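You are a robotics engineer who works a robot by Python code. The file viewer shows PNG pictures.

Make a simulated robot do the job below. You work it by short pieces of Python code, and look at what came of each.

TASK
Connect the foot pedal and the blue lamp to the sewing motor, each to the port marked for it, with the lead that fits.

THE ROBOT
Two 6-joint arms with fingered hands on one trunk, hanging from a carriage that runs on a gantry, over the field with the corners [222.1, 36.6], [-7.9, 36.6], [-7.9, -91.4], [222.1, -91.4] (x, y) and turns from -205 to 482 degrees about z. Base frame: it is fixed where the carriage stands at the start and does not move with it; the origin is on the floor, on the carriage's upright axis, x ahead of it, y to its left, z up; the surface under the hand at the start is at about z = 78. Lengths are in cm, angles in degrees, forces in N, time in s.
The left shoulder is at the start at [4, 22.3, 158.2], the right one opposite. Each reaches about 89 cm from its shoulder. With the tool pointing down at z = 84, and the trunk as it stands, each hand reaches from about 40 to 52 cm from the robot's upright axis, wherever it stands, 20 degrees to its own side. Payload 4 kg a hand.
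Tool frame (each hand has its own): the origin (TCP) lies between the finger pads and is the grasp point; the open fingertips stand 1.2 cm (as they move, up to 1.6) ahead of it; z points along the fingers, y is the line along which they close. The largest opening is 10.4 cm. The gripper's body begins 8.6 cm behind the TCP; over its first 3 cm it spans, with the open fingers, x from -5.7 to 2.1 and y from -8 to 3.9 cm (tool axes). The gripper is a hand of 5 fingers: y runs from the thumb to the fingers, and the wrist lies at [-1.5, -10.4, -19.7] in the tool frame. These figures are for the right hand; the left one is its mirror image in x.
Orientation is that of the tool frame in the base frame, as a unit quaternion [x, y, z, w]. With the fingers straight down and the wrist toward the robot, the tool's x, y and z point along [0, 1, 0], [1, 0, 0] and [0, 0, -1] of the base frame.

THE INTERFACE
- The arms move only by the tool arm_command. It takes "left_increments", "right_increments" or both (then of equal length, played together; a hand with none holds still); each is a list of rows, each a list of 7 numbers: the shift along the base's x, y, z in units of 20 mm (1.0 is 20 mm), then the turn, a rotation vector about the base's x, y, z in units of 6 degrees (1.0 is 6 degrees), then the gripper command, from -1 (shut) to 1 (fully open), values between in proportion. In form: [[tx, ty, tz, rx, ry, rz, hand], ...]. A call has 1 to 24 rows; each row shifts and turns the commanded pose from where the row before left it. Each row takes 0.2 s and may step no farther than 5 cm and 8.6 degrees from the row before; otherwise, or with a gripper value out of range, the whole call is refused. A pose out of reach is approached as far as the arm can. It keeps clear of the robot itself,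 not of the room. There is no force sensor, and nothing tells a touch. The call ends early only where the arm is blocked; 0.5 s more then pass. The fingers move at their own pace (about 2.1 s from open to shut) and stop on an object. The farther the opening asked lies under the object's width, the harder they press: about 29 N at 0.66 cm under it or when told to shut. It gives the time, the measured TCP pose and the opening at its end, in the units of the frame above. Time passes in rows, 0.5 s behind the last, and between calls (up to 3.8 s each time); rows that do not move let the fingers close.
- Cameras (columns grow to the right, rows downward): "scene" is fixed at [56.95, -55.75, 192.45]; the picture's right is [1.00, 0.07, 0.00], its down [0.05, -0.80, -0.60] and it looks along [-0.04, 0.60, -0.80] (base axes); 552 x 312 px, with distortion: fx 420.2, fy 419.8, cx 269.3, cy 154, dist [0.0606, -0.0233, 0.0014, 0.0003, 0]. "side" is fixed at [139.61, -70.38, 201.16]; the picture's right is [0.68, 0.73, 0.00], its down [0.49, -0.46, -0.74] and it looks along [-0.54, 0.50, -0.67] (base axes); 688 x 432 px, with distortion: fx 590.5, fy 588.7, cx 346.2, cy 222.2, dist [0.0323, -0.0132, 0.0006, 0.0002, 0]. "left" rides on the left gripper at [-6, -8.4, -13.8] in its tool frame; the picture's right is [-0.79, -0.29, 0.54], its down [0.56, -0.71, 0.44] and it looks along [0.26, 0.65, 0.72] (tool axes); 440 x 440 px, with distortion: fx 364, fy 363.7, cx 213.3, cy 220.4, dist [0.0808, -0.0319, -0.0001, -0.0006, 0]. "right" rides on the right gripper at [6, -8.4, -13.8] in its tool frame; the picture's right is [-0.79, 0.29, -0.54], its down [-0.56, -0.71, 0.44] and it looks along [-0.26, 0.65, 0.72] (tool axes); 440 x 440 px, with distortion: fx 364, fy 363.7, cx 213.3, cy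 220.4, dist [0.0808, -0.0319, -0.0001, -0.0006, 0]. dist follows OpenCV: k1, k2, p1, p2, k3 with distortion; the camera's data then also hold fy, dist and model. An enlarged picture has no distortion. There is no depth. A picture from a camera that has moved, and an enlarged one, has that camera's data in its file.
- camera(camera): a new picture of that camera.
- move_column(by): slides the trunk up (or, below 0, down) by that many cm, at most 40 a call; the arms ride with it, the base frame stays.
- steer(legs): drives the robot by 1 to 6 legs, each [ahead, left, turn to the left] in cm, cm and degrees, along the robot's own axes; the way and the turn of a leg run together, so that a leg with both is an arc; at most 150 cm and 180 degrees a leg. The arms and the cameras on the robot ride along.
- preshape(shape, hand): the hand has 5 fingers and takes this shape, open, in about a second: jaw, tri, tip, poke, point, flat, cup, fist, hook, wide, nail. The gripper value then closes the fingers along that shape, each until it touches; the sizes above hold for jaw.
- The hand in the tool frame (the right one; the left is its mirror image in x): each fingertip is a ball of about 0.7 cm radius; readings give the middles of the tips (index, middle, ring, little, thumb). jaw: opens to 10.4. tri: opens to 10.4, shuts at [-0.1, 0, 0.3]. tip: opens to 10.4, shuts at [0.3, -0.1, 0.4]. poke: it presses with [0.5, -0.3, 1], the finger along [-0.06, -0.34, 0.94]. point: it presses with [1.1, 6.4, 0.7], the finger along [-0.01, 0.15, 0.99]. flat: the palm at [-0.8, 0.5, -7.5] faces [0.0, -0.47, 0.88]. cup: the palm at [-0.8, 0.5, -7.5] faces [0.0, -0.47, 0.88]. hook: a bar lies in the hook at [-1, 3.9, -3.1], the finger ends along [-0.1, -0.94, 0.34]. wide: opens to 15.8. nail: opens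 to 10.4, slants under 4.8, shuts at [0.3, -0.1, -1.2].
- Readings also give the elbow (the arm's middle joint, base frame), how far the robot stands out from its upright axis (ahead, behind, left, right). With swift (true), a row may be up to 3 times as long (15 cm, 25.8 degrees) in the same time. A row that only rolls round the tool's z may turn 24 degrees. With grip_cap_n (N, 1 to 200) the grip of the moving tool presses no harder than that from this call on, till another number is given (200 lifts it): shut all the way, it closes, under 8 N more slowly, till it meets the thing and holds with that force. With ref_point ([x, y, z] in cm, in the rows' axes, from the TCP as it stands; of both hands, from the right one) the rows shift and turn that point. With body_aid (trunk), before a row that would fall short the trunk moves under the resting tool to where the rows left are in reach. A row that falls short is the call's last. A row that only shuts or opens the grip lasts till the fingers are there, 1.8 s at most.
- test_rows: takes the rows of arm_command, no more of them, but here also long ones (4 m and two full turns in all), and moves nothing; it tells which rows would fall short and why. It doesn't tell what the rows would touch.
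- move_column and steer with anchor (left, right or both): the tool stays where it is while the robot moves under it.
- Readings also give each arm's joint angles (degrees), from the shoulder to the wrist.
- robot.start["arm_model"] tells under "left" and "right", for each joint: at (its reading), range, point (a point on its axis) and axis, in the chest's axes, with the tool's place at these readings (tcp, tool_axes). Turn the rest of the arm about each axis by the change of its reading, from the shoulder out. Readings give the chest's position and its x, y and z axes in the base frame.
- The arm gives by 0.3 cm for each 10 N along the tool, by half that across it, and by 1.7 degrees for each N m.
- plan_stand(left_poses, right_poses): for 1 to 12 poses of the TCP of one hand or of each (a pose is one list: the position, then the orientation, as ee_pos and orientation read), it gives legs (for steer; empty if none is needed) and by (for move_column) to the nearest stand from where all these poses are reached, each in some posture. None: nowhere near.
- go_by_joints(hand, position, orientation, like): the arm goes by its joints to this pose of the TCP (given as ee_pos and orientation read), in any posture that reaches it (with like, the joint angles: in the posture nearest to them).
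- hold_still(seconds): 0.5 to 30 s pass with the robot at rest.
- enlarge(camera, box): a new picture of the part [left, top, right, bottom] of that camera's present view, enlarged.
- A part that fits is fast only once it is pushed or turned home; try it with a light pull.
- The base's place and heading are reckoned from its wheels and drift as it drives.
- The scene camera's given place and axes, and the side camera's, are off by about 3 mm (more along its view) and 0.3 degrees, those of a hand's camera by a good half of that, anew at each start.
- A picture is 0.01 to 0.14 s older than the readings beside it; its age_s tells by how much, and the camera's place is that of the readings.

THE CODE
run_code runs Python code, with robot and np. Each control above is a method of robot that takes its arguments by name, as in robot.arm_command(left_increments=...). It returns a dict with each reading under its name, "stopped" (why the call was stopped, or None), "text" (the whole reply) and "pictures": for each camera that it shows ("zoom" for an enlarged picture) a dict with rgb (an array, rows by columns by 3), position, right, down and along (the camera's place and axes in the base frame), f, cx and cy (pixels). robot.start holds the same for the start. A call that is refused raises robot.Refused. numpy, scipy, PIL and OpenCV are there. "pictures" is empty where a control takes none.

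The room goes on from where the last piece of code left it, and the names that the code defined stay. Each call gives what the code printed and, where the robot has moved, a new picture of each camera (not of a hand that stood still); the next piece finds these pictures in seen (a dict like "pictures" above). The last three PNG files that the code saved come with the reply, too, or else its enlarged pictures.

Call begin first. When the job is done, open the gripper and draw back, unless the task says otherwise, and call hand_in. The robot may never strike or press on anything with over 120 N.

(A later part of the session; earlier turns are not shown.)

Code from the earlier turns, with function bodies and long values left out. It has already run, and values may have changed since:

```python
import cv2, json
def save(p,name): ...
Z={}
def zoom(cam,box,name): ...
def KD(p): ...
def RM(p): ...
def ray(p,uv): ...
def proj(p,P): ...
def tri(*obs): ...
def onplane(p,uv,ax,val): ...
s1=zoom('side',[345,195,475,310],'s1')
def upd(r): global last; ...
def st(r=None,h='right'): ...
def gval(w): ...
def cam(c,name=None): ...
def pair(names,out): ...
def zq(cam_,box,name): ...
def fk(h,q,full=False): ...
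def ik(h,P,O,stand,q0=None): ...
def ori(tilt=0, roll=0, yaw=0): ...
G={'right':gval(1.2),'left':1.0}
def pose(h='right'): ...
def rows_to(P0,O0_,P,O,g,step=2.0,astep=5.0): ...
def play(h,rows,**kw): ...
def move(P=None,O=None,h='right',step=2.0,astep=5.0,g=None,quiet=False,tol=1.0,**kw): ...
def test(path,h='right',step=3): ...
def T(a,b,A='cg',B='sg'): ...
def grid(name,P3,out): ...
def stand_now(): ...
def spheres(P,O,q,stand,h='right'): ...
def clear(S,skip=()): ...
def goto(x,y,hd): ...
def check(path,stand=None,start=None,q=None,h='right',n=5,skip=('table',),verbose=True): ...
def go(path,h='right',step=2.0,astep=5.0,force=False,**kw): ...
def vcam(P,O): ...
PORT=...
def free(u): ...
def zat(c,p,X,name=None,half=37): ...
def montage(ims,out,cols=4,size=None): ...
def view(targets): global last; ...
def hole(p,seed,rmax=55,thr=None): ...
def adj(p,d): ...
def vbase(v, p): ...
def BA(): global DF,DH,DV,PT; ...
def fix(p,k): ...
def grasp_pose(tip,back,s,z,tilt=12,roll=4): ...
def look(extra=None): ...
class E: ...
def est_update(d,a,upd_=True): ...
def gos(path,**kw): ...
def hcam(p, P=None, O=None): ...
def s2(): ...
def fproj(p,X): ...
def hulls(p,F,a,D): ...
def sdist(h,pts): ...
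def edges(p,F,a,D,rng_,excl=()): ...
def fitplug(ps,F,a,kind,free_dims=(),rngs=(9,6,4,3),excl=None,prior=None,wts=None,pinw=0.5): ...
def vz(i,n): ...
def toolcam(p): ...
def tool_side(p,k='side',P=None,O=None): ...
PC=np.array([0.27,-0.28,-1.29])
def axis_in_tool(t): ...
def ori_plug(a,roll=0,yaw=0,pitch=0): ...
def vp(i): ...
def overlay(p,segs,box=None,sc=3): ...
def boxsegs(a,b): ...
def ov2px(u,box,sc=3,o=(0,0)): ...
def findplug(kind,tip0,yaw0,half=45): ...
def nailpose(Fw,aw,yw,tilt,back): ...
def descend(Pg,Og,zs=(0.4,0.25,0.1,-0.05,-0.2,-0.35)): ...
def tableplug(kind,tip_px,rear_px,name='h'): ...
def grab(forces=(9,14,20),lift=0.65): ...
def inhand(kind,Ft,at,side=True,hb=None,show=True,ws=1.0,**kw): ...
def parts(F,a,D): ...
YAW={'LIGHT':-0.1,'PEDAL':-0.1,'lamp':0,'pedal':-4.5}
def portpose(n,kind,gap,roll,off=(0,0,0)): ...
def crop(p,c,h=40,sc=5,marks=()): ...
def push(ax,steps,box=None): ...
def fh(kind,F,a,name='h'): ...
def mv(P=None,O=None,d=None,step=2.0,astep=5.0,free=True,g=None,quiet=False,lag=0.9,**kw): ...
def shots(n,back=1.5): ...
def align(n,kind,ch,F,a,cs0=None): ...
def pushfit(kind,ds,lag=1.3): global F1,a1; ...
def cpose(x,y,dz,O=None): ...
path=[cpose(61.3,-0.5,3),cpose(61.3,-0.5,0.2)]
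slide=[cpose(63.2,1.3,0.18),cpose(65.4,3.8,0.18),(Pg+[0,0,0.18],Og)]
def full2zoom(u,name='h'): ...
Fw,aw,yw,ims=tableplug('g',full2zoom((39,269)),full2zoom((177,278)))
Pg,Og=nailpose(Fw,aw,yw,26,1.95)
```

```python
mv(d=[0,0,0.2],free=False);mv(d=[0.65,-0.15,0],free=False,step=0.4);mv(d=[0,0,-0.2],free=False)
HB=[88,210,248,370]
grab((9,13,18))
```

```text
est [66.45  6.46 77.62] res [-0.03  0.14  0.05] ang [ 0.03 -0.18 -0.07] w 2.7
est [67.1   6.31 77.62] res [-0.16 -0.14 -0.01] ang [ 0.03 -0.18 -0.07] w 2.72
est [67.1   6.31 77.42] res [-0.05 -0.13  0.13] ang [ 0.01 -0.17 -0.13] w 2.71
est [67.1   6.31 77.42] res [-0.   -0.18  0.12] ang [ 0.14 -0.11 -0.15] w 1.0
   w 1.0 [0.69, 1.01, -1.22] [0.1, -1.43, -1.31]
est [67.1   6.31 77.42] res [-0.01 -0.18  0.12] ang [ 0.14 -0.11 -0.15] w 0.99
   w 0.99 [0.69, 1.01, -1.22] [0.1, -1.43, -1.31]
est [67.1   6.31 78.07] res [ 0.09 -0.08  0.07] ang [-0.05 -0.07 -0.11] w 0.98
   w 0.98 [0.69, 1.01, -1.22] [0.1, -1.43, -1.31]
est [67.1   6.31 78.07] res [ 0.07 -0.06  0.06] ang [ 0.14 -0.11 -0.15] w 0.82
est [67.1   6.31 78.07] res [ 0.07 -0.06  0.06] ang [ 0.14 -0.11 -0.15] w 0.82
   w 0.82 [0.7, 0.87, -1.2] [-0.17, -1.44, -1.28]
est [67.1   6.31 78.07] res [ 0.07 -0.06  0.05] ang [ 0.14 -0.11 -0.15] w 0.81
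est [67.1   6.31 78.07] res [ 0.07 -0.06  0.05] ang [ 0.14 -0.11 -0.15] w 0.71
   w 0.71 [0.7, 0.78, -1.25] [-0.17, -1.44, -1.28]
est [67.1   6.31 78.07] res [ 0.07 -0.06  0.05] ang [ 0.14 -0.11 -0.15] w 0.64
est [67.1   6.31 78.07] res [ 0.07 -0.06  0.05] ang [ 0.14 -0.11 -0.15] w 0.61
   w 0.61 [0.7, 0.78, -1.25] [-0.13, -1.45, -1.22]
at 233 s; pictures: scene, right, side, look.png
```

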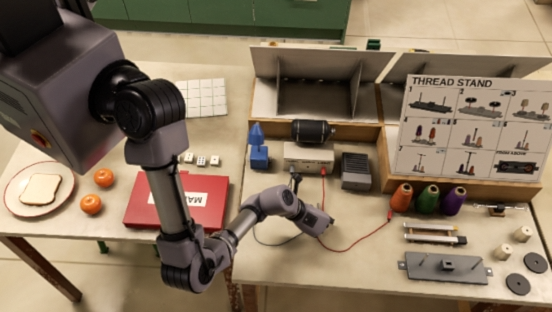

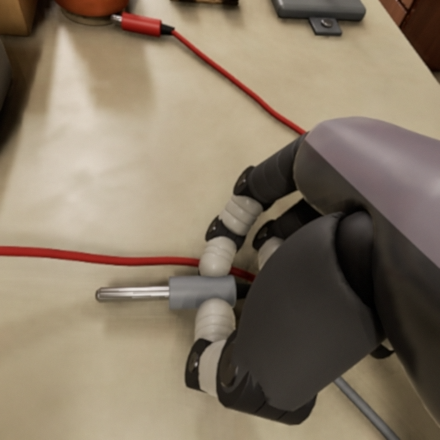

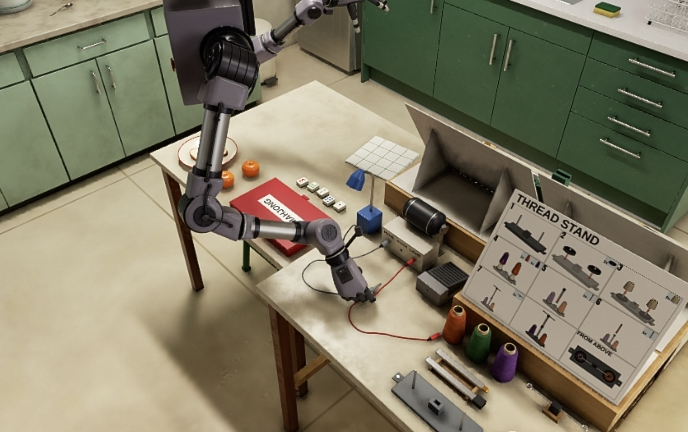

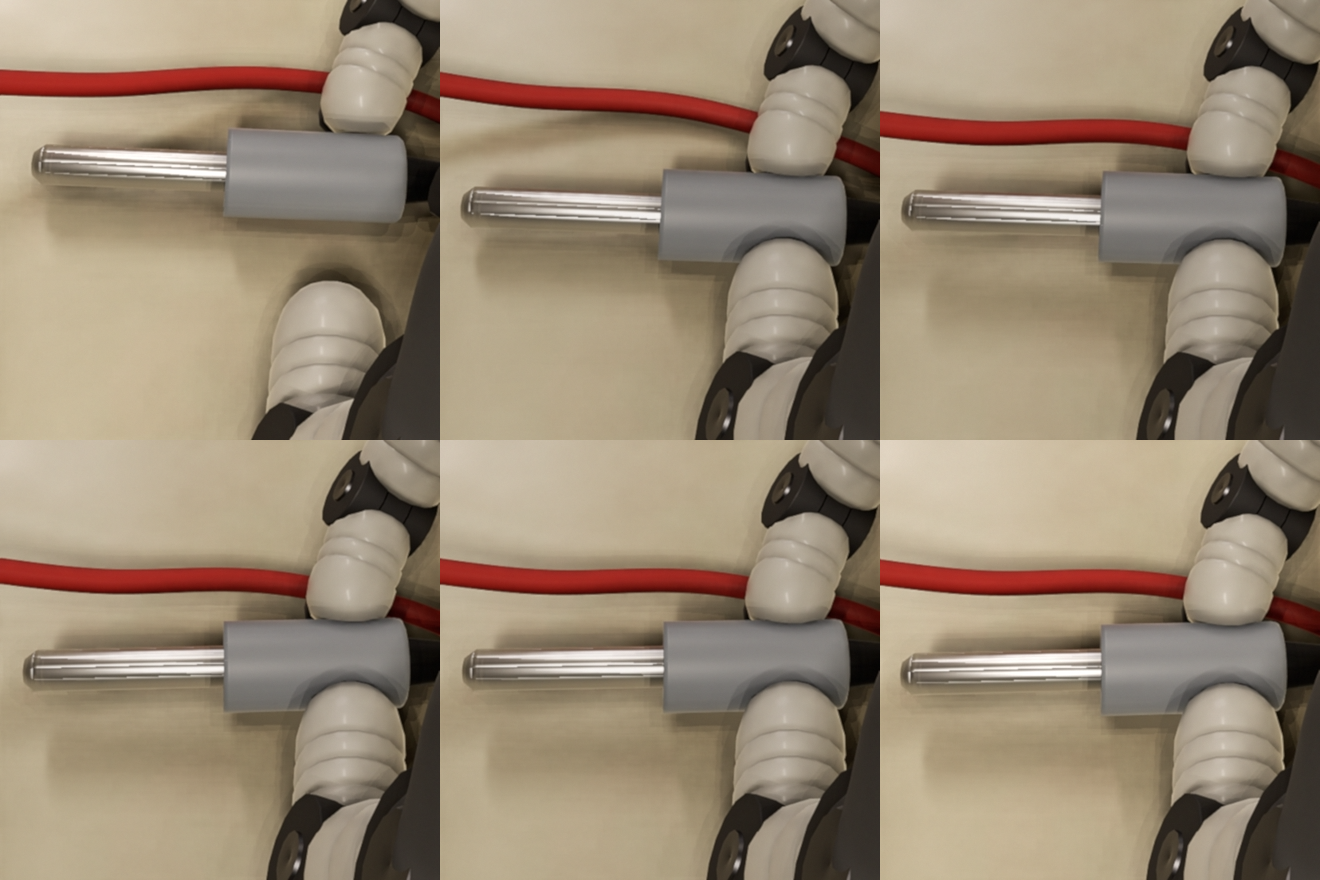

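```python
at=axis_in_tool(25);p=toolcam(Z['h']);o,d=ray(p,(222,229));Ft=PC+at*1.85;Ft=o+d*((Ft-o)@d)
o,d=ray(p,(22,230));Tt=Ft+at*2.96;Tt=o+d*((Tt-o)@d);at=(Tt-Ft)/np.linalg.norm(Tt-Ft)
Ft,at,_=fitplug([p],Ft,at,'g',pinw=0.3)
mv(d=[0,0,3.5],step=0.8);zq('side',[335,255,445,345],'s0')
path=[portpose('pedal','g',4,5)]
check(path+[portpose('pedal','g',-3,5)]);gos(path,step=1,astep=3)
Ft,at=inhand('g',Ft,at,pinw=0.3)
save(Z['s0'],'look2.png')
```

```text
F [ 1.78 -0.96 -0.12] a [ 0.81 -0.35  0.46] tip [ 4.18 -2.01  1.24] med 0.3 {}
est [67.08  6.24 81.51] res [-0.05 -0.16 -0.13] ang [ 0.01 -0.28 -0.36] w 0.61
[77.88  7.88 80.68] q [-20.  32.   0.  86. -15. -47. 123.] e 0.0 margin 36 minq2 28 min|q6| 47 [('pedal', (7.1, 14)), ('cone', (8.9, 8)), ('redplug', (9.8, 14))]
[78.43 14.86 80.68] q [ -8.  25.   0.  81. -18. -50. 115.] e 0.0 margin 48 minq2 25 min|q6| 48 [('pedal', (0.1, 14)), ('pedalP', (3.6, 14)), ('redplug', (5.3, 14))]
every row is in reach
est [77.93  7.91 80.81] res [0.08 0.05 0.19] ang [-0.21  0.08  0.08] w 0.61
hand only:F [ 1.75 -0.93 -0.06] a [ 0.82 -0.38  0.43] tip [ 4.19 -2.04  1.2 ] med 0.15 {}
both     :F [ 1.77 -0.97 -0.13] a [ 0.84 -0.41  0.37] tip [ 4.25 -2.17  0.95] med 0.36 {}
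world tip [77.79 12.61 82.09] dir [0.02 0.99 0.1 ] w 0.61
at 237 s; pictures: scene, right, side, look.png, look2.png
```

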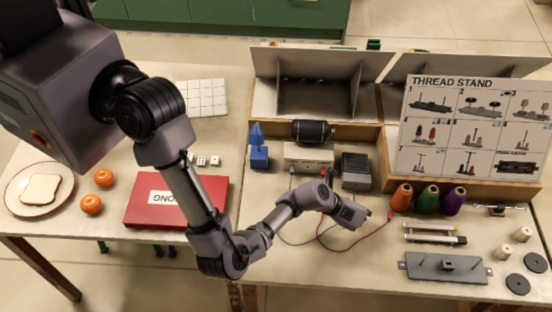

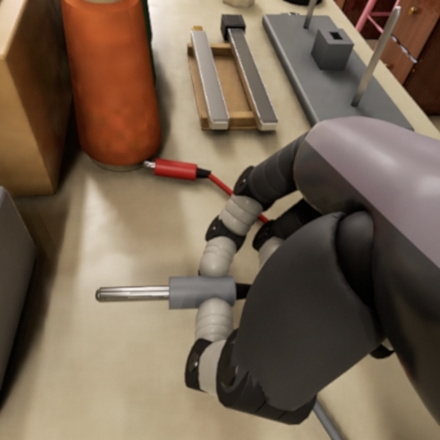

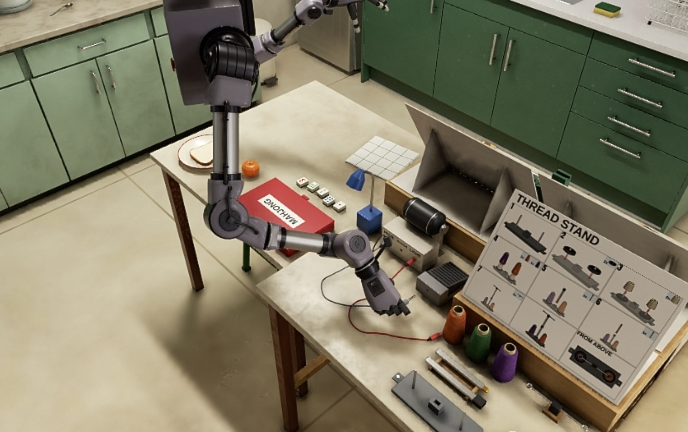

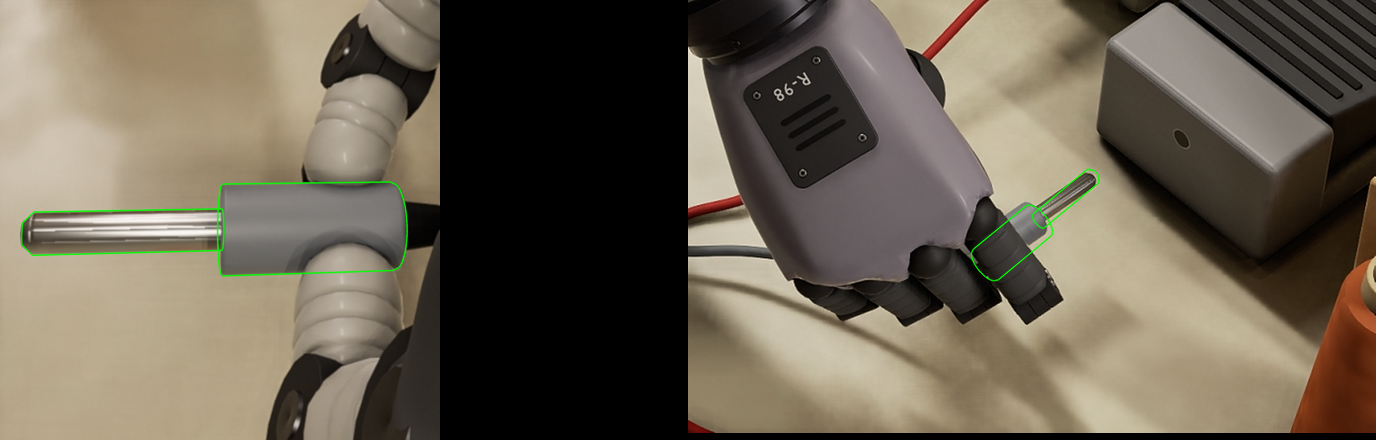

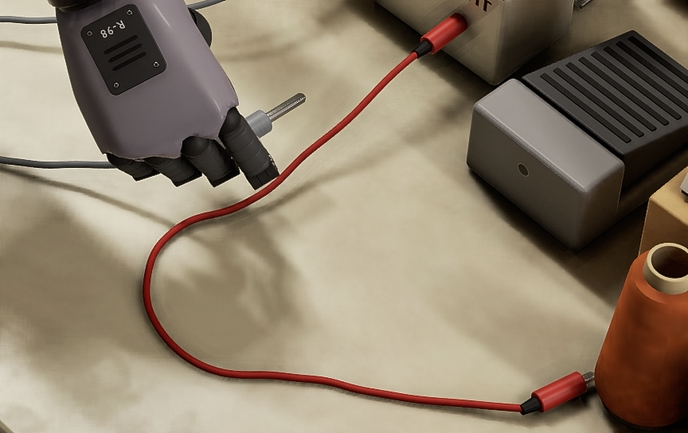

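```python
F1,a1,_=fitplug([toolcam(Z['h'])],np.array([1.75,-0.93,-0.06]),np.array([0.82,-0.38,0.43]),'g',pinw=0.4)
o=toolcam(Z['h'])['position'];dr=(F1-o)/np.linalg.norm(F1-o);Ft=F1-dr*0.17;at=a1
path=[portpose('pedal','g',1.0,0,(0,0.03,-0.06))];check(path);gos(path,step=0.8,astep=3)
shots('pedal')
```

```text
F [ 1.75 -0.93 -0.06] a [ 0.82 -0.38  0.42] tip [ 4.19 -2.04  1.2 ] med 0.2 {}
[78.02 10.86 80.58] q [-13.  30.   0.  86.  -7. -55. 113.] e 0.0 margin 47 minq2 30 min|q6| 49 [('pedal', (3.9, 14)), ('cone', (7.1, 8)), ('pedalP', (7.5, 14))]
every row is in reach
est [77.94 10.91 80.57] res [-0.15  0.1  -0.03] ang [ 0.1  -0.18 -0.02] w 0.61
pred hole px hand [[160.45 230.82]] side [[386.22 189.43]] 5796.6
at 239 s; pictures: scene, right, side, look.png
```

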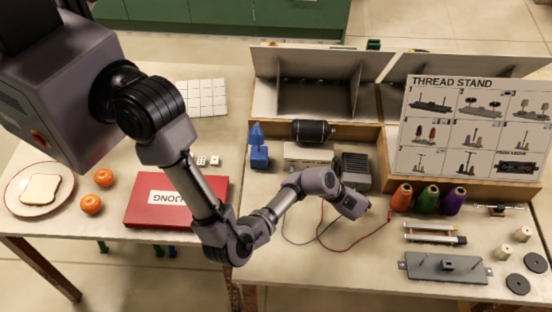

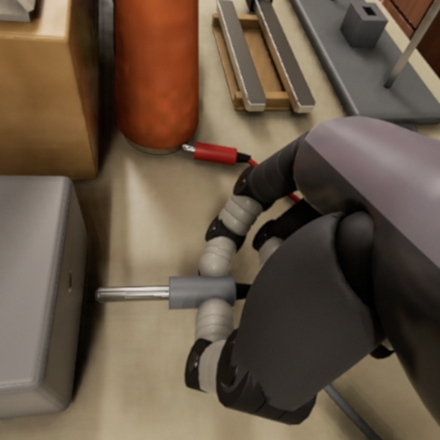

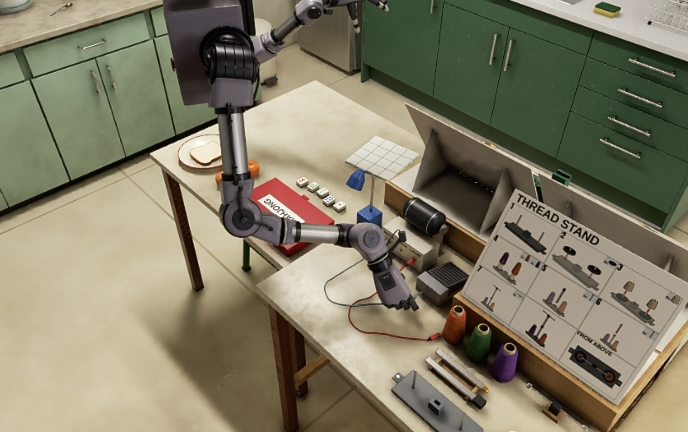

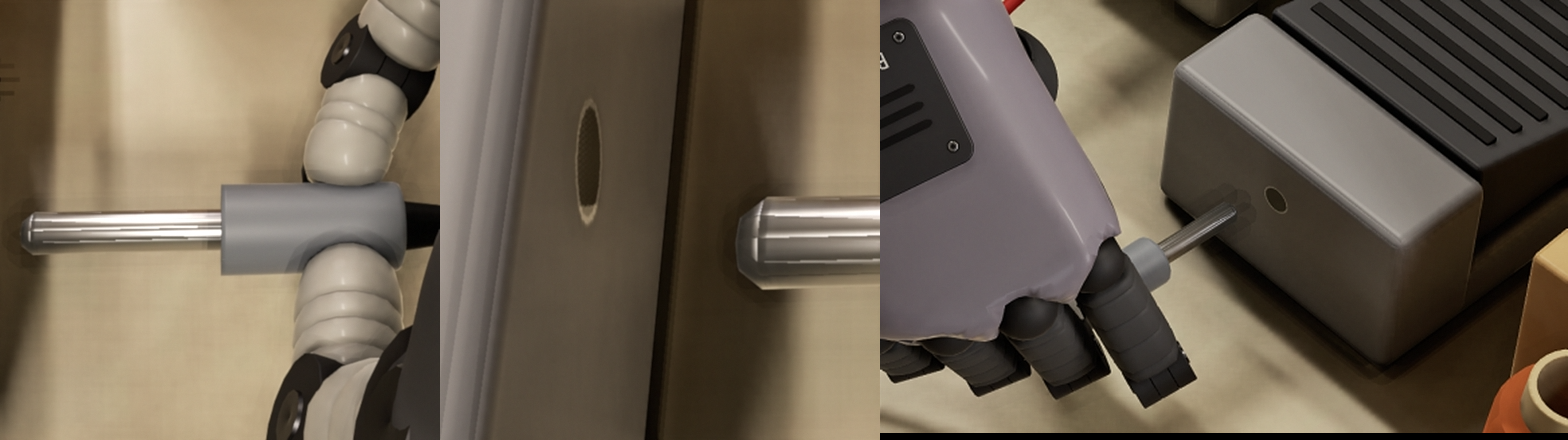

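```python
zq('side',[345,195,475,310],'s1b');zq('scene',[245,135,375,195],'c1b')
def blend(a,b,box,sc):
    l,t,r,bb=box;A=np.asarray(a['rgb']).astype(np.uint8)[t:bb,l:r];B=np.asarray(b['rgb']).astype(np.uint8)[t:bb,l:r]
    return [cv2.resize(x,None,fx=sc,fy=sc,interpolation=cv2.INTER_CUBIC) for x in (A,B)]
montage(blend(s1,Z['s1b'],(350,230,590,430),3),'look2',2)
# edge direction of the pedal's front face from the hand picture
ph=hcam(Z['hp'])
for A,B,z in [((257,5),(207,430),78.15),((95,5),(37,430),83.8)]:
    X=onplane(ph,A,2,z);Y=onplane(ph,B,2,z);print(X,Y,np.degrees(np.arctan2((X-Y)[1],(X-Y)[0])))
ps=fix(Z['s'],'side')
for A,B,z in [((395,22),(598,182),84.0),((431,8),(611,143),83.9),((285,200),(495,365),78.15)]:
    X=onplane(ps,A,2,z);Y=onplane(ps,B,2,z);print(X,Y,np.degrees(np.arctan2((Y-X)[1],(Y-X)[0])))
F1,a1,dr,H=align('pedal','g',(148,161),Ft,at,np.array([396,200.]))
```

```text
[81.93 16.53 78.15] [78.02 16.82 78.15] -4.160577003341225
[78.82 16.62 83.8 ] [76.14 16.75 83.8 ] -2.8240943486803762
[75.57 19.64 84.  ] [83.1  19.21 84.  ] -3.27646465561798
[75.84 20.84 83.9 ] [82.4  20.62 83.9 ] -1.9296830714860354
[74.73 16.77 78.15] [82.59 16.53 78.15] -1.7651122499195369
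hole [78.67 16.58 81.71] [0.11 0.11] off [0.45 0.01 0.03]
F [ 1.75 -0.92 -0.06] a [ 0.83 -0.38  0.42] tip [ 4.19 -2.04  1.18] med 0.27 {}
-0.12 H-T [0.58 0.96 0.14] tool tip [ 4.21 -2.09  1.07]
0 H-T [0.54 0.94 0.24] tool tip [ 4.19 -2.04  1.18]
0.12 H-T [0.49 0.93 0.35] tool tip [ 4.18 -1.99  1.29]
dir [0.08 1.   0.01]
at 239 s; pictures: look2.png, look.png
```

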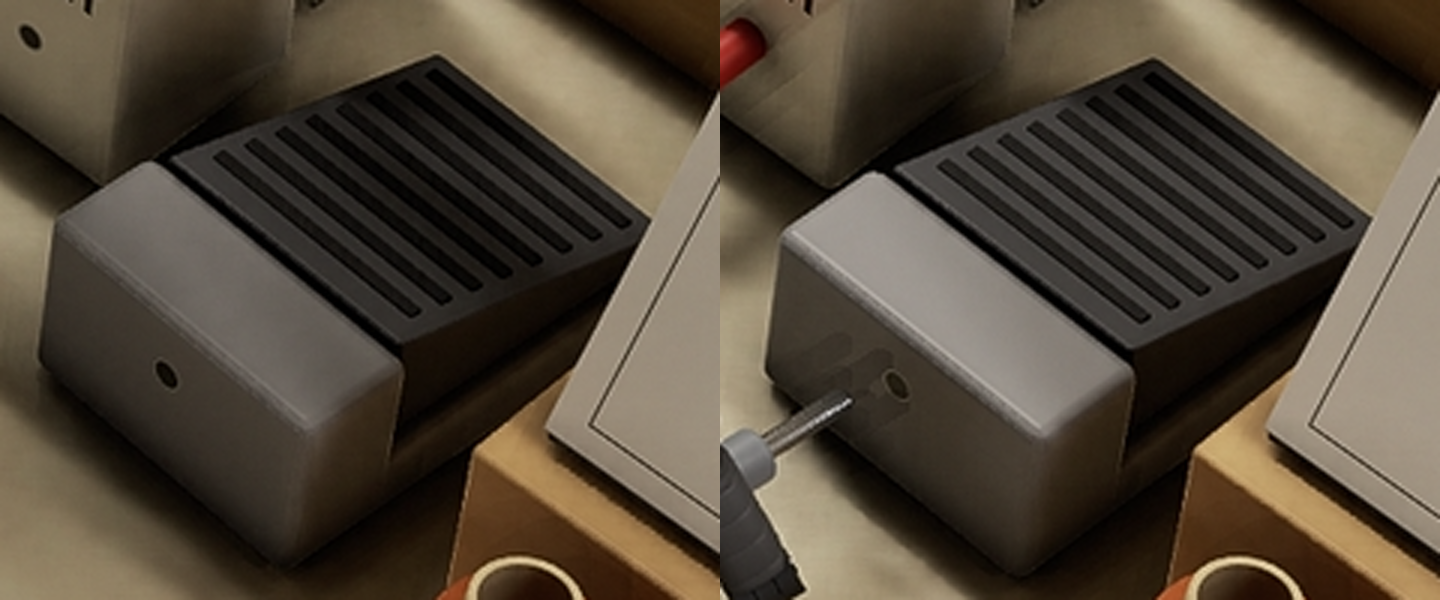

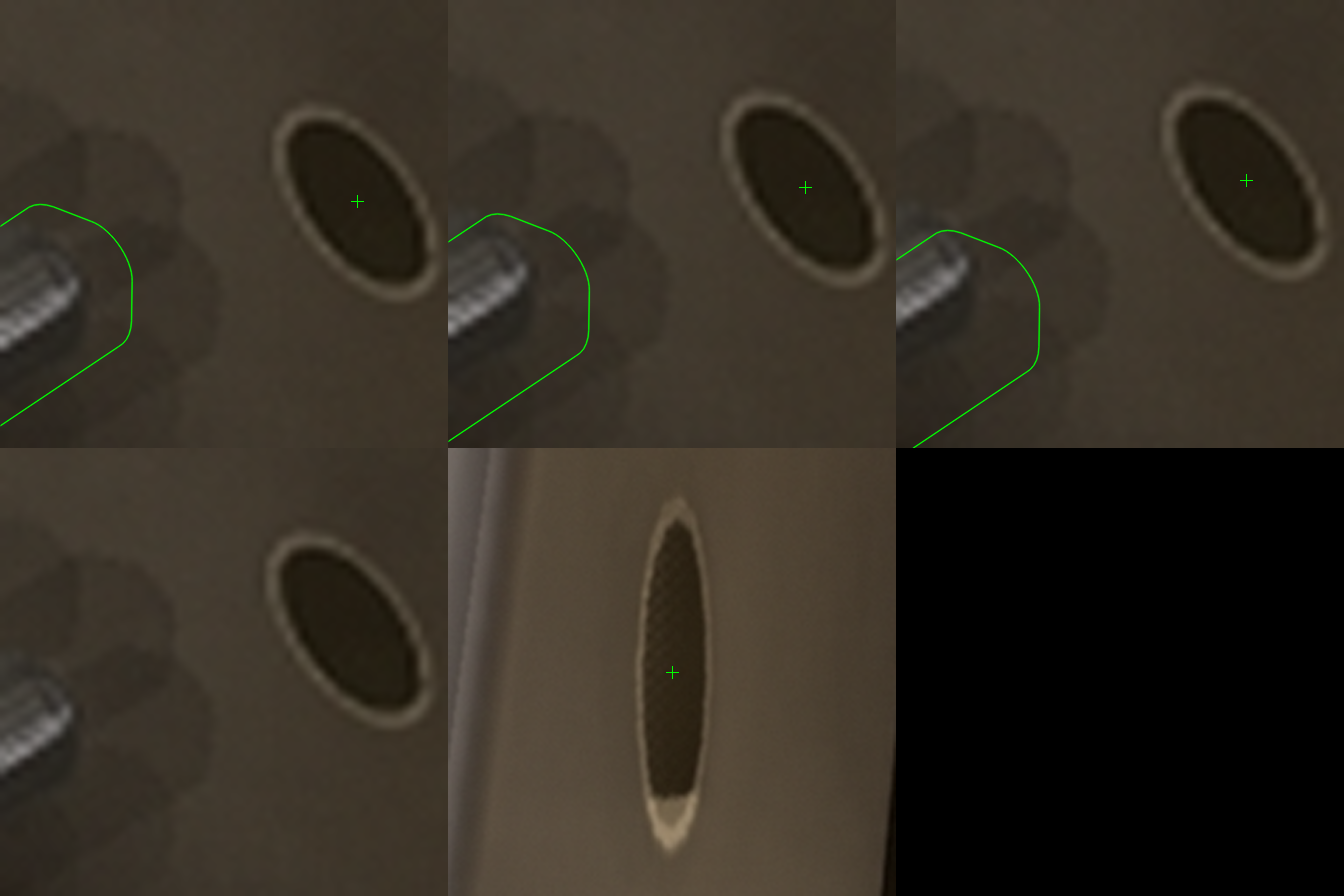

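```python
s_=fix(Z['s'],'side');T1=F1+a1*2.96
px=fproj(s_,(E.P+E.O@(T1-dr*0.12))[None])[0]+[-6.5,1.0]
T_,err=tri((hcam(Z['h']),fproj(toolcam(Z['h']),T1[None])[0]),(s_,px));print(T_,err,'H-T',H-T_,E.O.T@(T_-E.P))
Tt=T1-dr*0.12;at=a1;Ft=Tt-at*2.96
PORT['pedal']=E.P+E.O@Tt+(H-T_);YAW['pedal']=-2.3;print(PORT['pedal'])
gos([portpose('pedal','g',0.9,0),portpose('pedal','g',0.35,0)],step=0.4,astep=2)
shots('pedal')
```

```text
[78.02 15.54 81.59] [0.09 0.09] H-T [0.65 1.03 0.12] [ 4.13 -2.11  1.02]
[78.73 16.65 81.7 ]
every row is in reach
est [78.71 11.05 80.69] res [-0.05  0.04 -0.12] ang [0.14 0.19 0.08] w 0.61
est [78.76 11.56 80.72] res [ 0.05 -0.1  -0.02] ang [-0.03  0.21  0.18] w 0.61
pred hole px hand [[162.01 224.82]] side [[382.91 187.67]] 5807.4
at 241 s; pictures: scene, right, side, look.png
```

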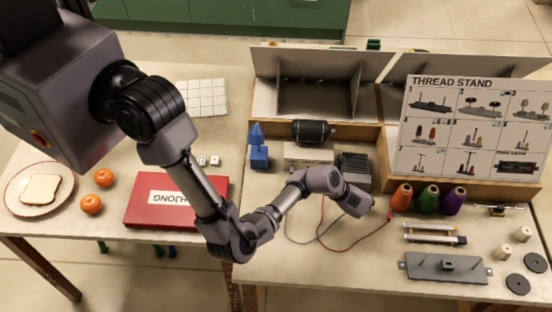

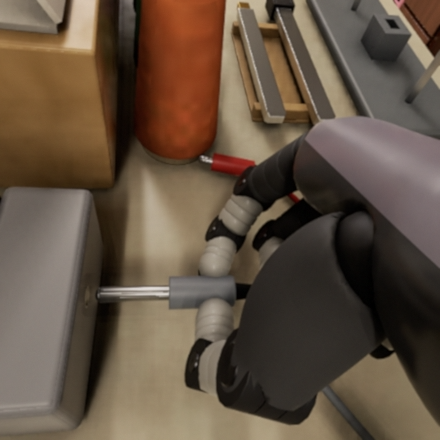

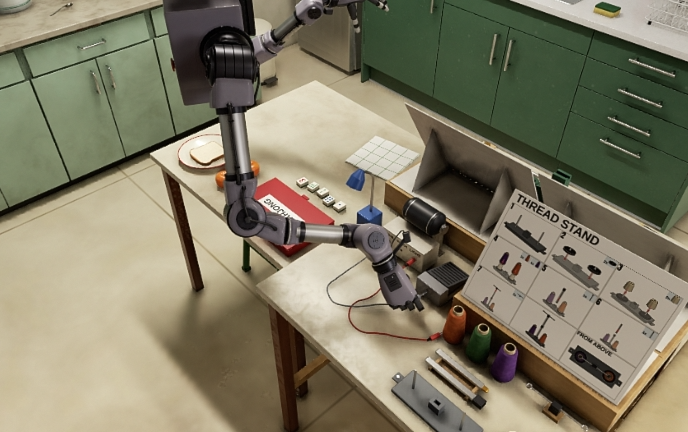

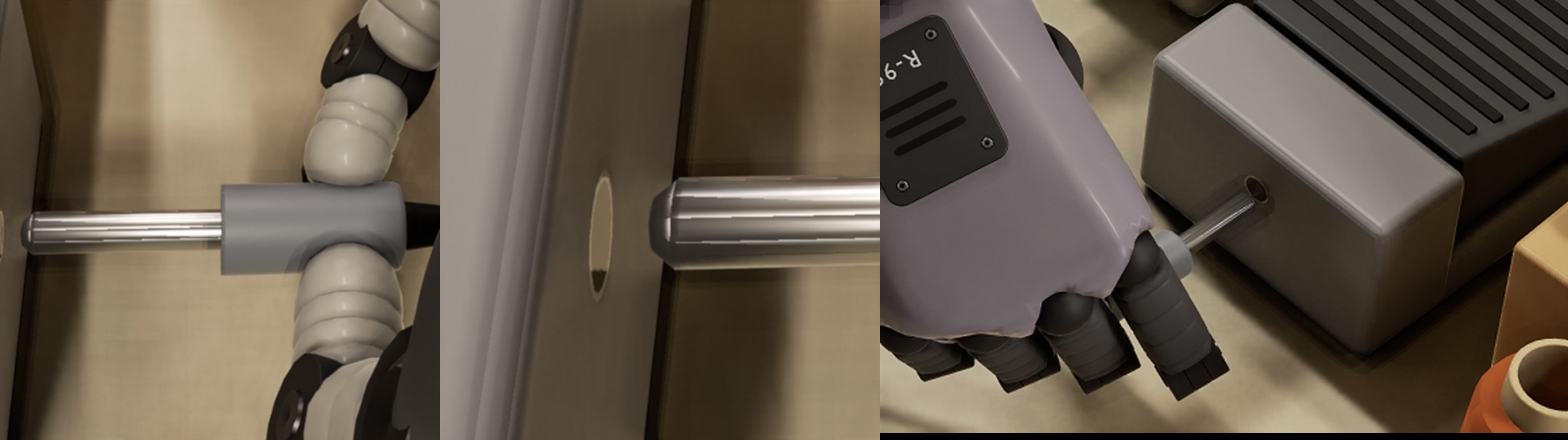

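```python
F1,a1,dr,H=align('pedal','g',(160.5,236),Ft,at,np.array([376,189.]))
```

```text
hole [78.65 16.62 81.6 ] [0.07 0.07] off [-0.08 -0.03 -0.1 ]
F [ 1.74 -0.91 -0.04] a [ 0.83 -0.38  0.41] tip [ 4.19 -2.04  1.18] med 0.26 {}
-0.12 H-T [-0.07  0.35 -0.09] tool tip [ 4.2  -2.09  1.07]
0 H-T [-0.12  0.33  0.02] tool tip [ 4.19 -2.04  1.18]
0.12 H-T [-0.17  0.32  0.13] tool tip [ 4.18 -2.    1.29]
dir [0.04 1.   0.  ]
at 241 s; pictures: look.png
```

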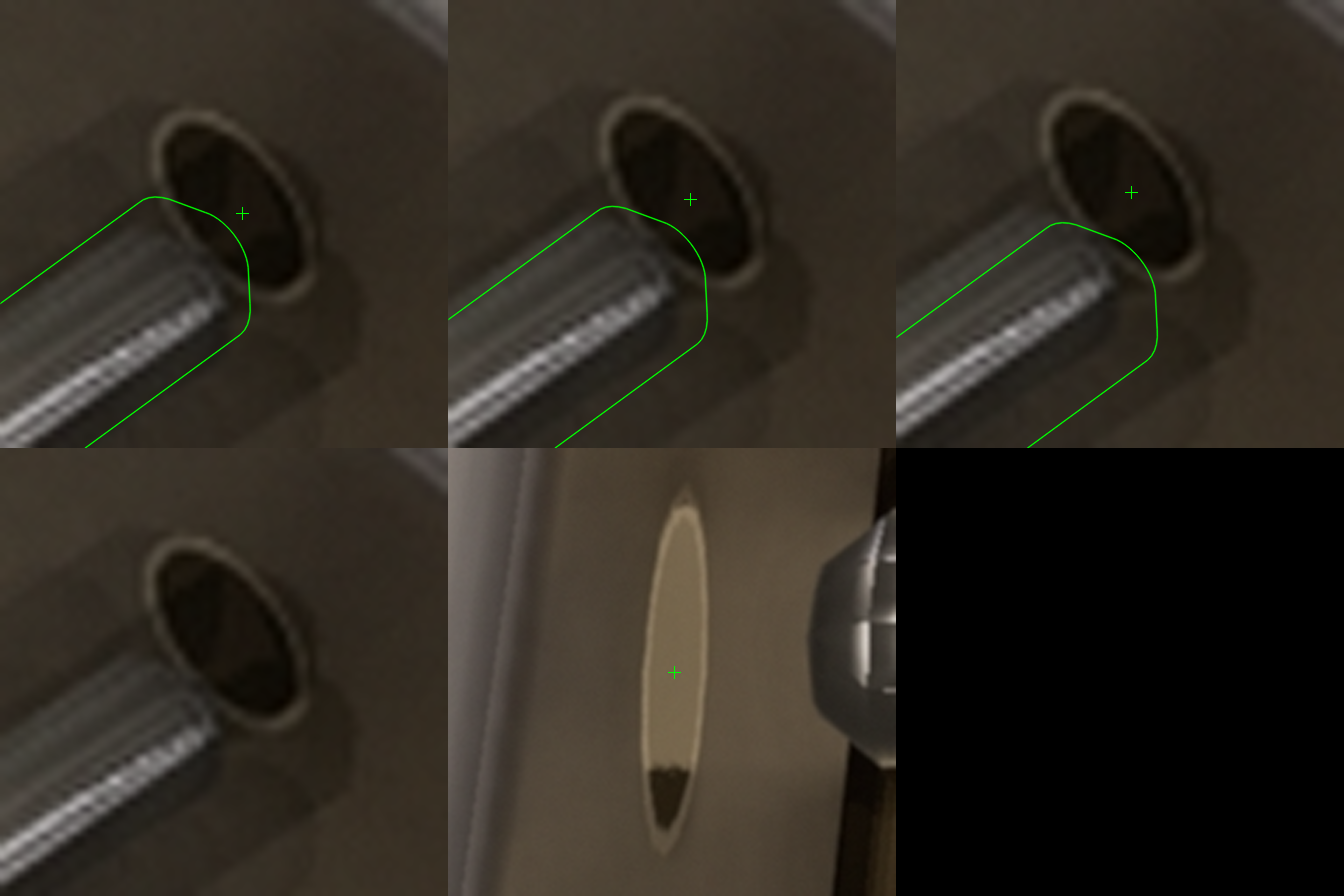

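```python
PB_=[425,255,475,300]
def track(ref,cur,box):
    l,t,r,b=box;A=cv2.cvtColor(np.asarray(ref['rgb']).astype(np.uint8),cv2.COLOR_RGB2GRAY).astype(np.float32);B=cv2.cvtColor(np.asarray(cur['rgb']).astype(np.uint8),cv2.COLOR_RGB2GRAY).astype(np.float32)
    m=cv2.matchTemplate(B,A[t:b,l:r],cv2.TM_CCOEFF_NORMED);j,i=np.unravel_index(m.argmax(),m.shape);return np.array([i-l,j-t]),round(float(m.max()),2)
ref=zq('side',PB_,'pref');c=fproj(fix(ref,'side'),np.array([[82.9,19.8,84.0]]))[0];PBOX=(int(c[0]-70),int(c[1]-90),int(c[0]+50),int(c[1]+40));print(PBOX)
def pushped(ds,lag=1.0):
    global F1,a1
    ims=[]
    for d in ds:
        mv(d=d,free=False,step=0.25,lag=lag);zq('right',HB,'h');F1,a1,i1=fh('g',F1,a1);ims.append(i1)
        sh,sc=track(ref,zq('side',PB_,'p'),PBOX);print('   pedal shift px',sh,sc)
        if np.linalg.norm(sh)>8: break
    montage(ims,'look',3)
ax=np.array([0.04,1,0])
pushped([[-0.09,0.1,-0.02],ax*0.3,ax*0.3,ax*0.4,ax*0.3,ax*0.3])
```

```text
(261, 217, 381, 347)
est [78.67 11.66 80.7 ] res [-0.06 -0.06 -0.1 ] ang [-0.02  0.15  0.13] w 0.61
F [ 1.74 -0.91 -0.04] a [ 0.83 -0.39  0.41] tip [ 4.19 -2.05  1.16] med 0.19 {}
   world F [78.51 13.37 81.44] dir [0.03 1.   0.01] pitch 0.6 yaw -1.9
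   pedal shift px [0 0] 1.0
est [78.68 11.96 80.7 ] res [-0.13 -0.1  -0.19] ang [-0.02  0.15  0.13] w 0.61
F [ 1.74 -0.91 -0.04] a [ 0.83 -0.39  0.41] tip [ 4.19 -2.05  1.17] med 0.18 {}
   world F [78.45 13.63 81.35] dir [0.03 1.   0.01] pitch 0.4 yaw -1.9
   pedal shift px [0 0] 1.0
est [78.7  12.26 80.7 ] res [-0.09 -0.09  0.04] ang [-0.02  0.15  0.13] w 0.61
F [ 1.75 -0.91 -0.06] a [ 0.83 -0.39  0.4 ] tip [ 4.22 -2.05  1.11] med 0.18 {}
   world F [78.51 13.94 81.6 ] dir [0.03 1.   0.02] pitch 1.3 yaw -2.0
   pedal shift px [0 0] 1.0
est [78.71 12.66 80.7 ] res [ 0.06 -0.05 -0.09] ang [-0.02  0.15  0.13] w 0.61
F [ 1.75 -0.91 -0.07] a [ 0.84 -0.39  0.38] tip [ 4.23 -2.08  1.06] med 0.2 {}
   world F [78.67 14.38 81.48] dir [0.03 1.   0.04] pitch 2.2 yaw -1.6
   pedal shift px [0 0] 1.0
est [78.72 12.96 80.7 ] res [-0.02 -0.1  -0.07] ang [-0.02  0.15  0.13] w 0.61
F [ 1.75 -0.91 -0.07] a [ 0.83 -0.39  0.39] tip [ 4.22 -2.05  1.1 ] med 0.22 {}
   world F [78.6  14.62 81.5 ] dir [0.03 1.   0.02] pitch 1.4 yaw -2.0
   pedal shift px [0 0] 1.0
est [78.74 13.26 80.7 ] res [-0.01 -0.26 -0.08] ang [0.06 0.08 0.02] w 0.6
F [ 1.68 -0.9  -0.1 ] a [ 0.83 -0.4   0.38] tip [ 4.14 -2.09  1.04] med 0.24 {}
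   world F [78.61 14.69 81.49] dir [0.01 1.   0.03] pitch 2.0 yaw -0.9
   pedal shift px [0 0] 1.0
at 245 s; pictures: scene, right, side, look.png
```

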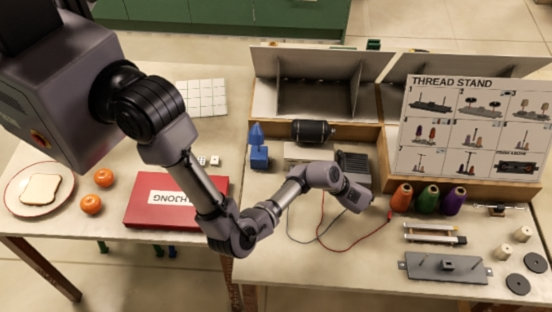

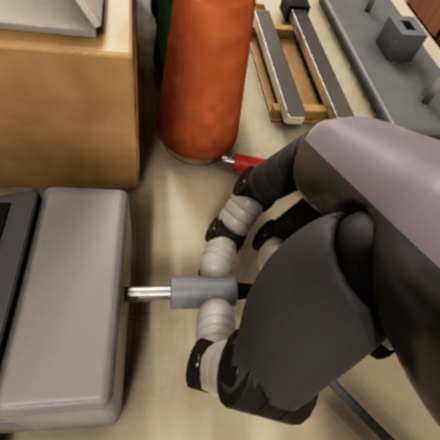

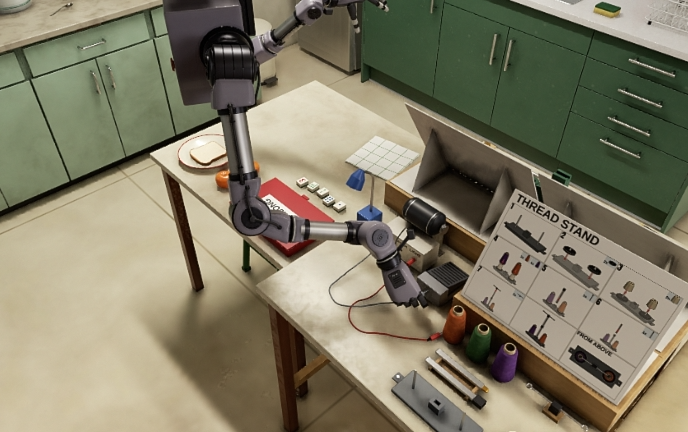

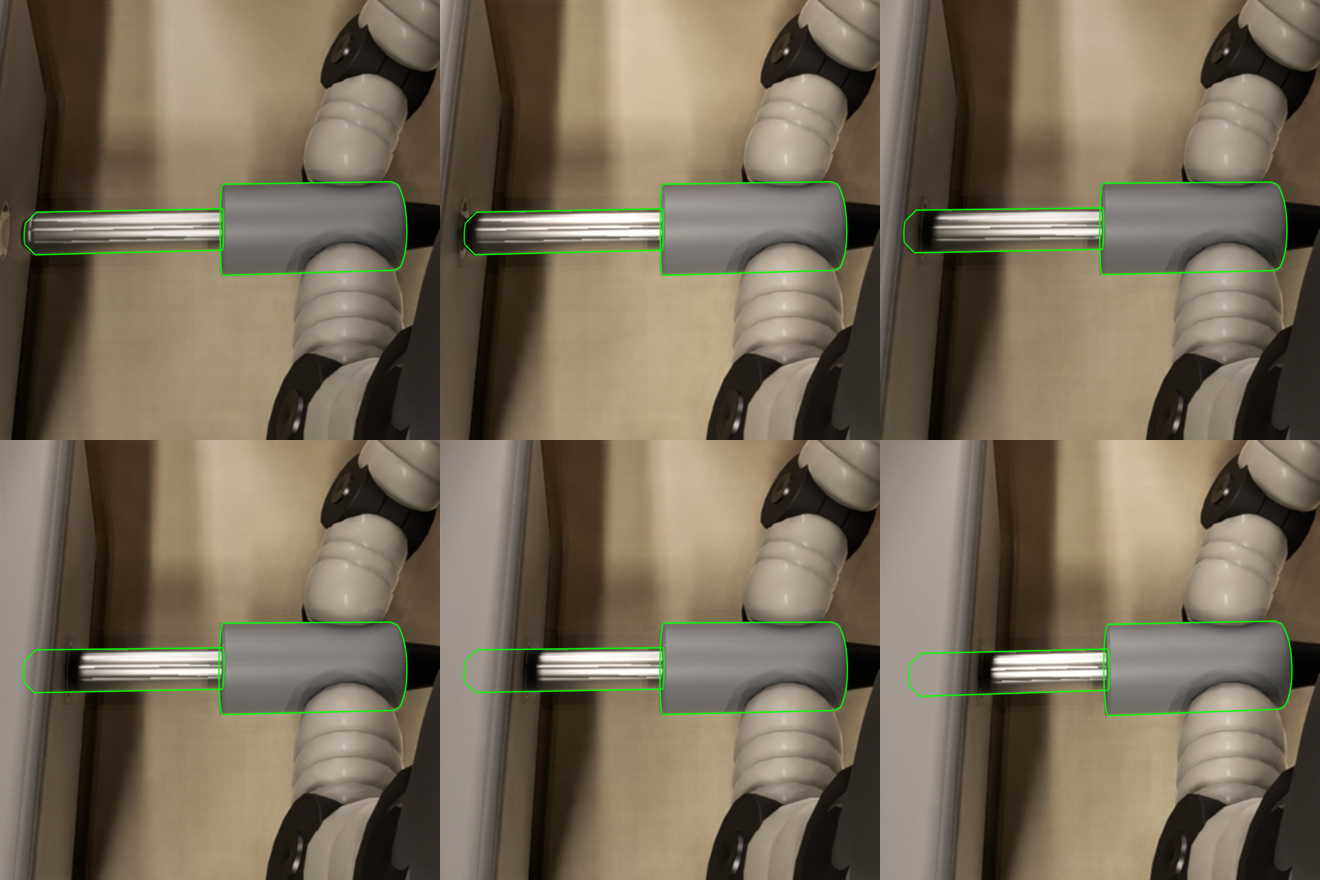

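```python
pushped([ax*0.25+[-0.03,0,0.06],ax*0.25,ax*0.25,ax*0.25,ax*0.25,ax*0.25])
```

```text
est [78.72 13.51 80.76] res [ 0.07 -0.32 -0.16] ang [0.06 0.08 0.02] w 0.53
F [ 1.66 -0.91 -0.11] a [ 0.82 -0.4   0.42] tip [ 4.08 -2.08  1.12] med 0.22 {}
   world F [78.65 14.86 81.48] dir [ 0.02  1.   -0.  ] pitch -0.0 yaw -1.3
   pedal shift px [ 3 -4] 1.0
est [78.73 13.76 80.76] res [ 0.   -0.06 -0.17] ang [-0.02  0.15  0.13] w 0.54
F [ 1.66 -0.92 -0.13] a [ 0.82 -0.4   0.4 ] tip [ 4.09 -2.11  1.06] med 0.18 {}
   world F [78.58 15.38 81.48] dir [0.01 1.   0.01] pitch 0.8 yaw -0.8
   pedal shift px [ 11 -10] 1.0
at 247 s; pictures: scene, right, side, look.png
```

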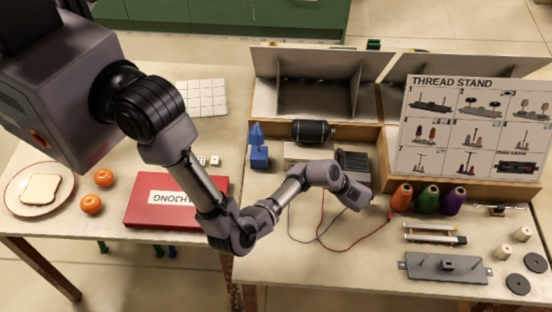

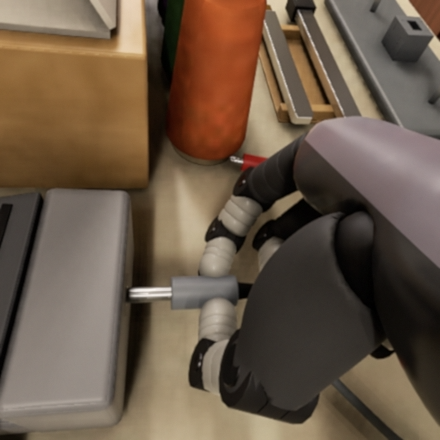

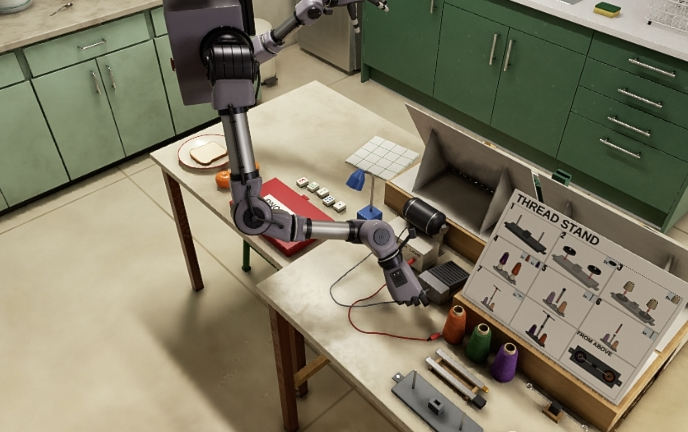

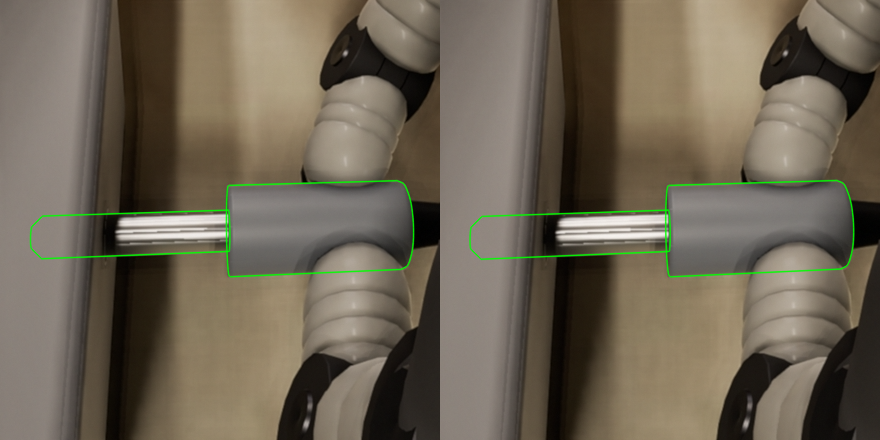

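```python
mv(d=[0,-0.12,0],free=False)
zq('scene',[320,95,420,195],'a');zq('side',[405,205,505,305],'b')
zq('scene',[240,35,440,150],'c');zq('side',[385,95,585,260],'d')
pair(['a','b'],'look');pair(['c','d'],'look2')
```

```text
est [78.73 13.64 80.76] res [-0.03  0.02 -0.12] ang [-0.06  0.    0.09] w 0.54
at 247 s; pictures: scene, side, look.png, look2.png
```

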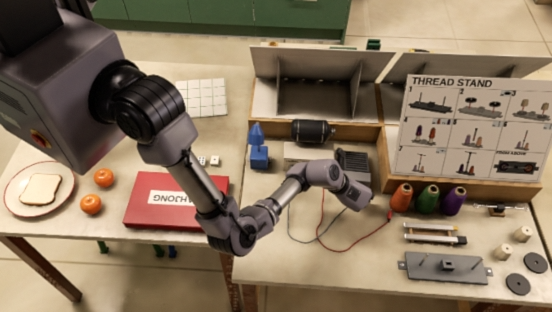

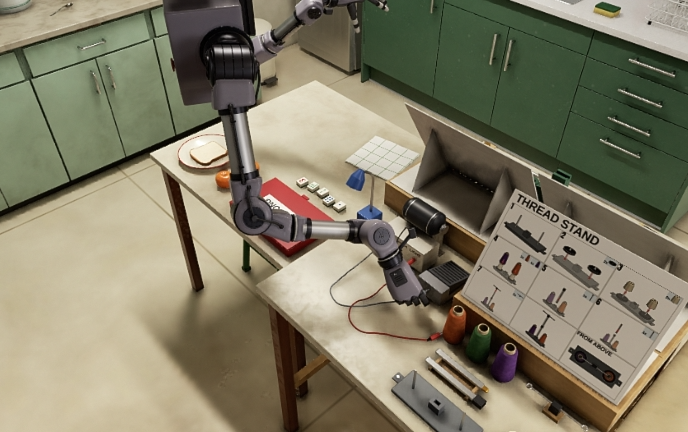

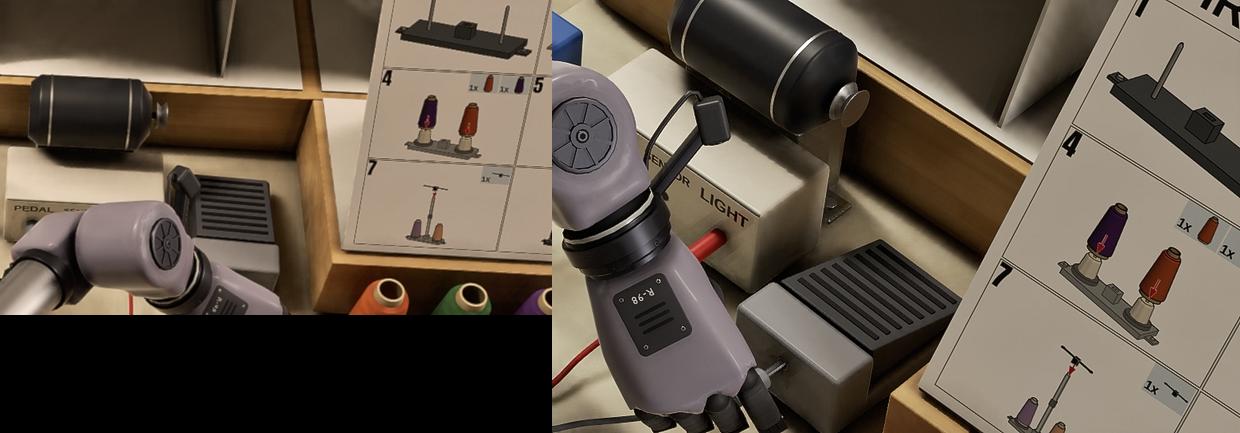

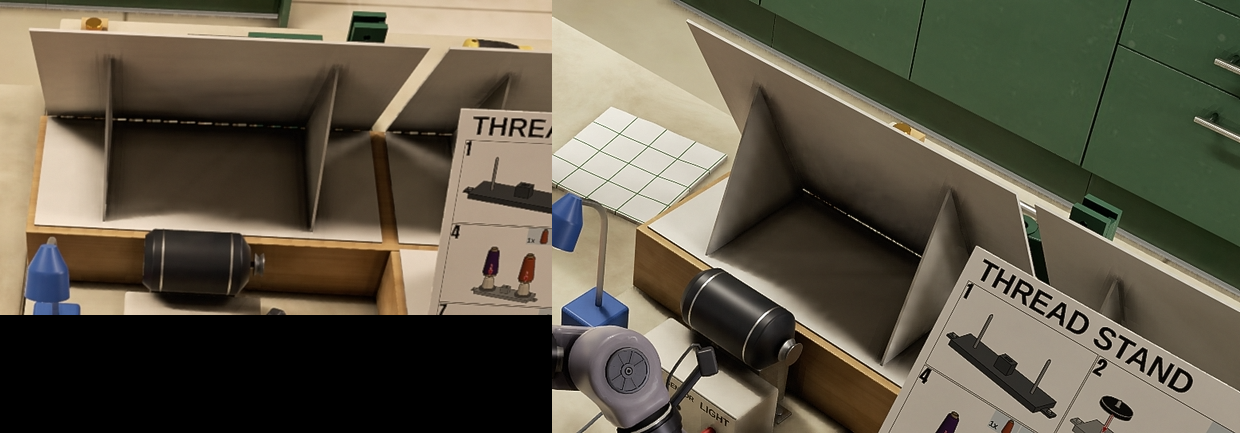

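```python
def T2(A,a,B,b): return tri((fix(Z[A],'scene'),a),(fix(Z[B],'side'),(b[0]-552,b[1])))
for n,a,b in [('pedal rear L',(196,175),(881,239)),('housing rear L',(186,236),(775,282)),('housing rear R',(275,244),(868,355)),('pulley',(163,117),(854,109)),('card BL',(342,248),(920,389)),('plinth corner',(334,265),(888,398))]: print(n,*T2('a',a,'b',b))
for n,a,b in [('card TL',(30,29),(688,20)),('card TR',(430,49),(1018,193)),('strut1 top',(109,55),(756,82)),('strut1 foot',(106,221),(708,255)),('strut2 top',(336,66),(949,190)),('strut2 foot',(312,230),(885,365)),('plinth L',(27,226),(636,227)),('thread TL',(461,110),(974,246))]: print(n,*T2('c',a,'d',b))
ps=fix(Z['a'],'scene');print('wall foot',onplane(ps,(230,152),2,78.07),onplane(ps,(295,156),2,78.07),'top',onplane(ps,(230,96),2,86.3),onplane(ps,(313,100),2,86.3))
print('pedal rear R',onplane(ps,(268,178),2,81.0))
ps=fix(Z['b'],'side');print('wall foot',onplane(ps,(910-552,222),2,78.07),onplane(ps,(975-552,262),2,78.07))
montage([overlay(vp(3),boxsegs([75.3,20,78.07],[82.8,29.6,81.0]),(120,60,300,240),4),overlay(vp(4),boxsegs([75.3,20,78.07],[82.8,29.6,81.0]),(130,0,310,180),4)],'look',2)
```

```text
pedal rear L [75.59 30.35 81.04] [0.03 0.03]
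housing rear L [74.06 21.51 82.27] [0. 0.]
housing rear R [82.64 20.14 83.55] [0.05 0.05]
pulley [71.21 31.48 88.93] [0.04 0.04]
card BL [88.14 17.56 87.15] [0.06 0.06]
plinth corner [87.24 15.72 86.99] [0.01 0.01]
card TL [ 44.3   41.87 113.48] [0.01 0.01]
card TR [ 86.24  41.66 113.31] [0.16 0.16]
strut1 top [ 52.62  44.14 108.53] [0.02 0.02]
strut1 foot [52.85 38.52 87.59] [0.05 0.05]
strut2 top [ 77.64  44.78 107.59] [0.11 0.11]
strut2 foot [77.88 39.03 87.15] [0.05 0.05]
plinth L [43.32 36.74 87.5 ] [0.29 0.29]
thread TL [ 88.12  32.02 113.58] [0.02 0.02]
wall foot [79.95 36.04 78.07] [87.03 35.93 78.07] top [78.7  36.99 86.3 ] [87.37 36.98 86.3 ]
pedal rear R [83.16 30.42 81.  ]
wall foot [74.32 35.54 78.07] [79.6  35.78 78.07]
at 247 s; pictures: look.png
```

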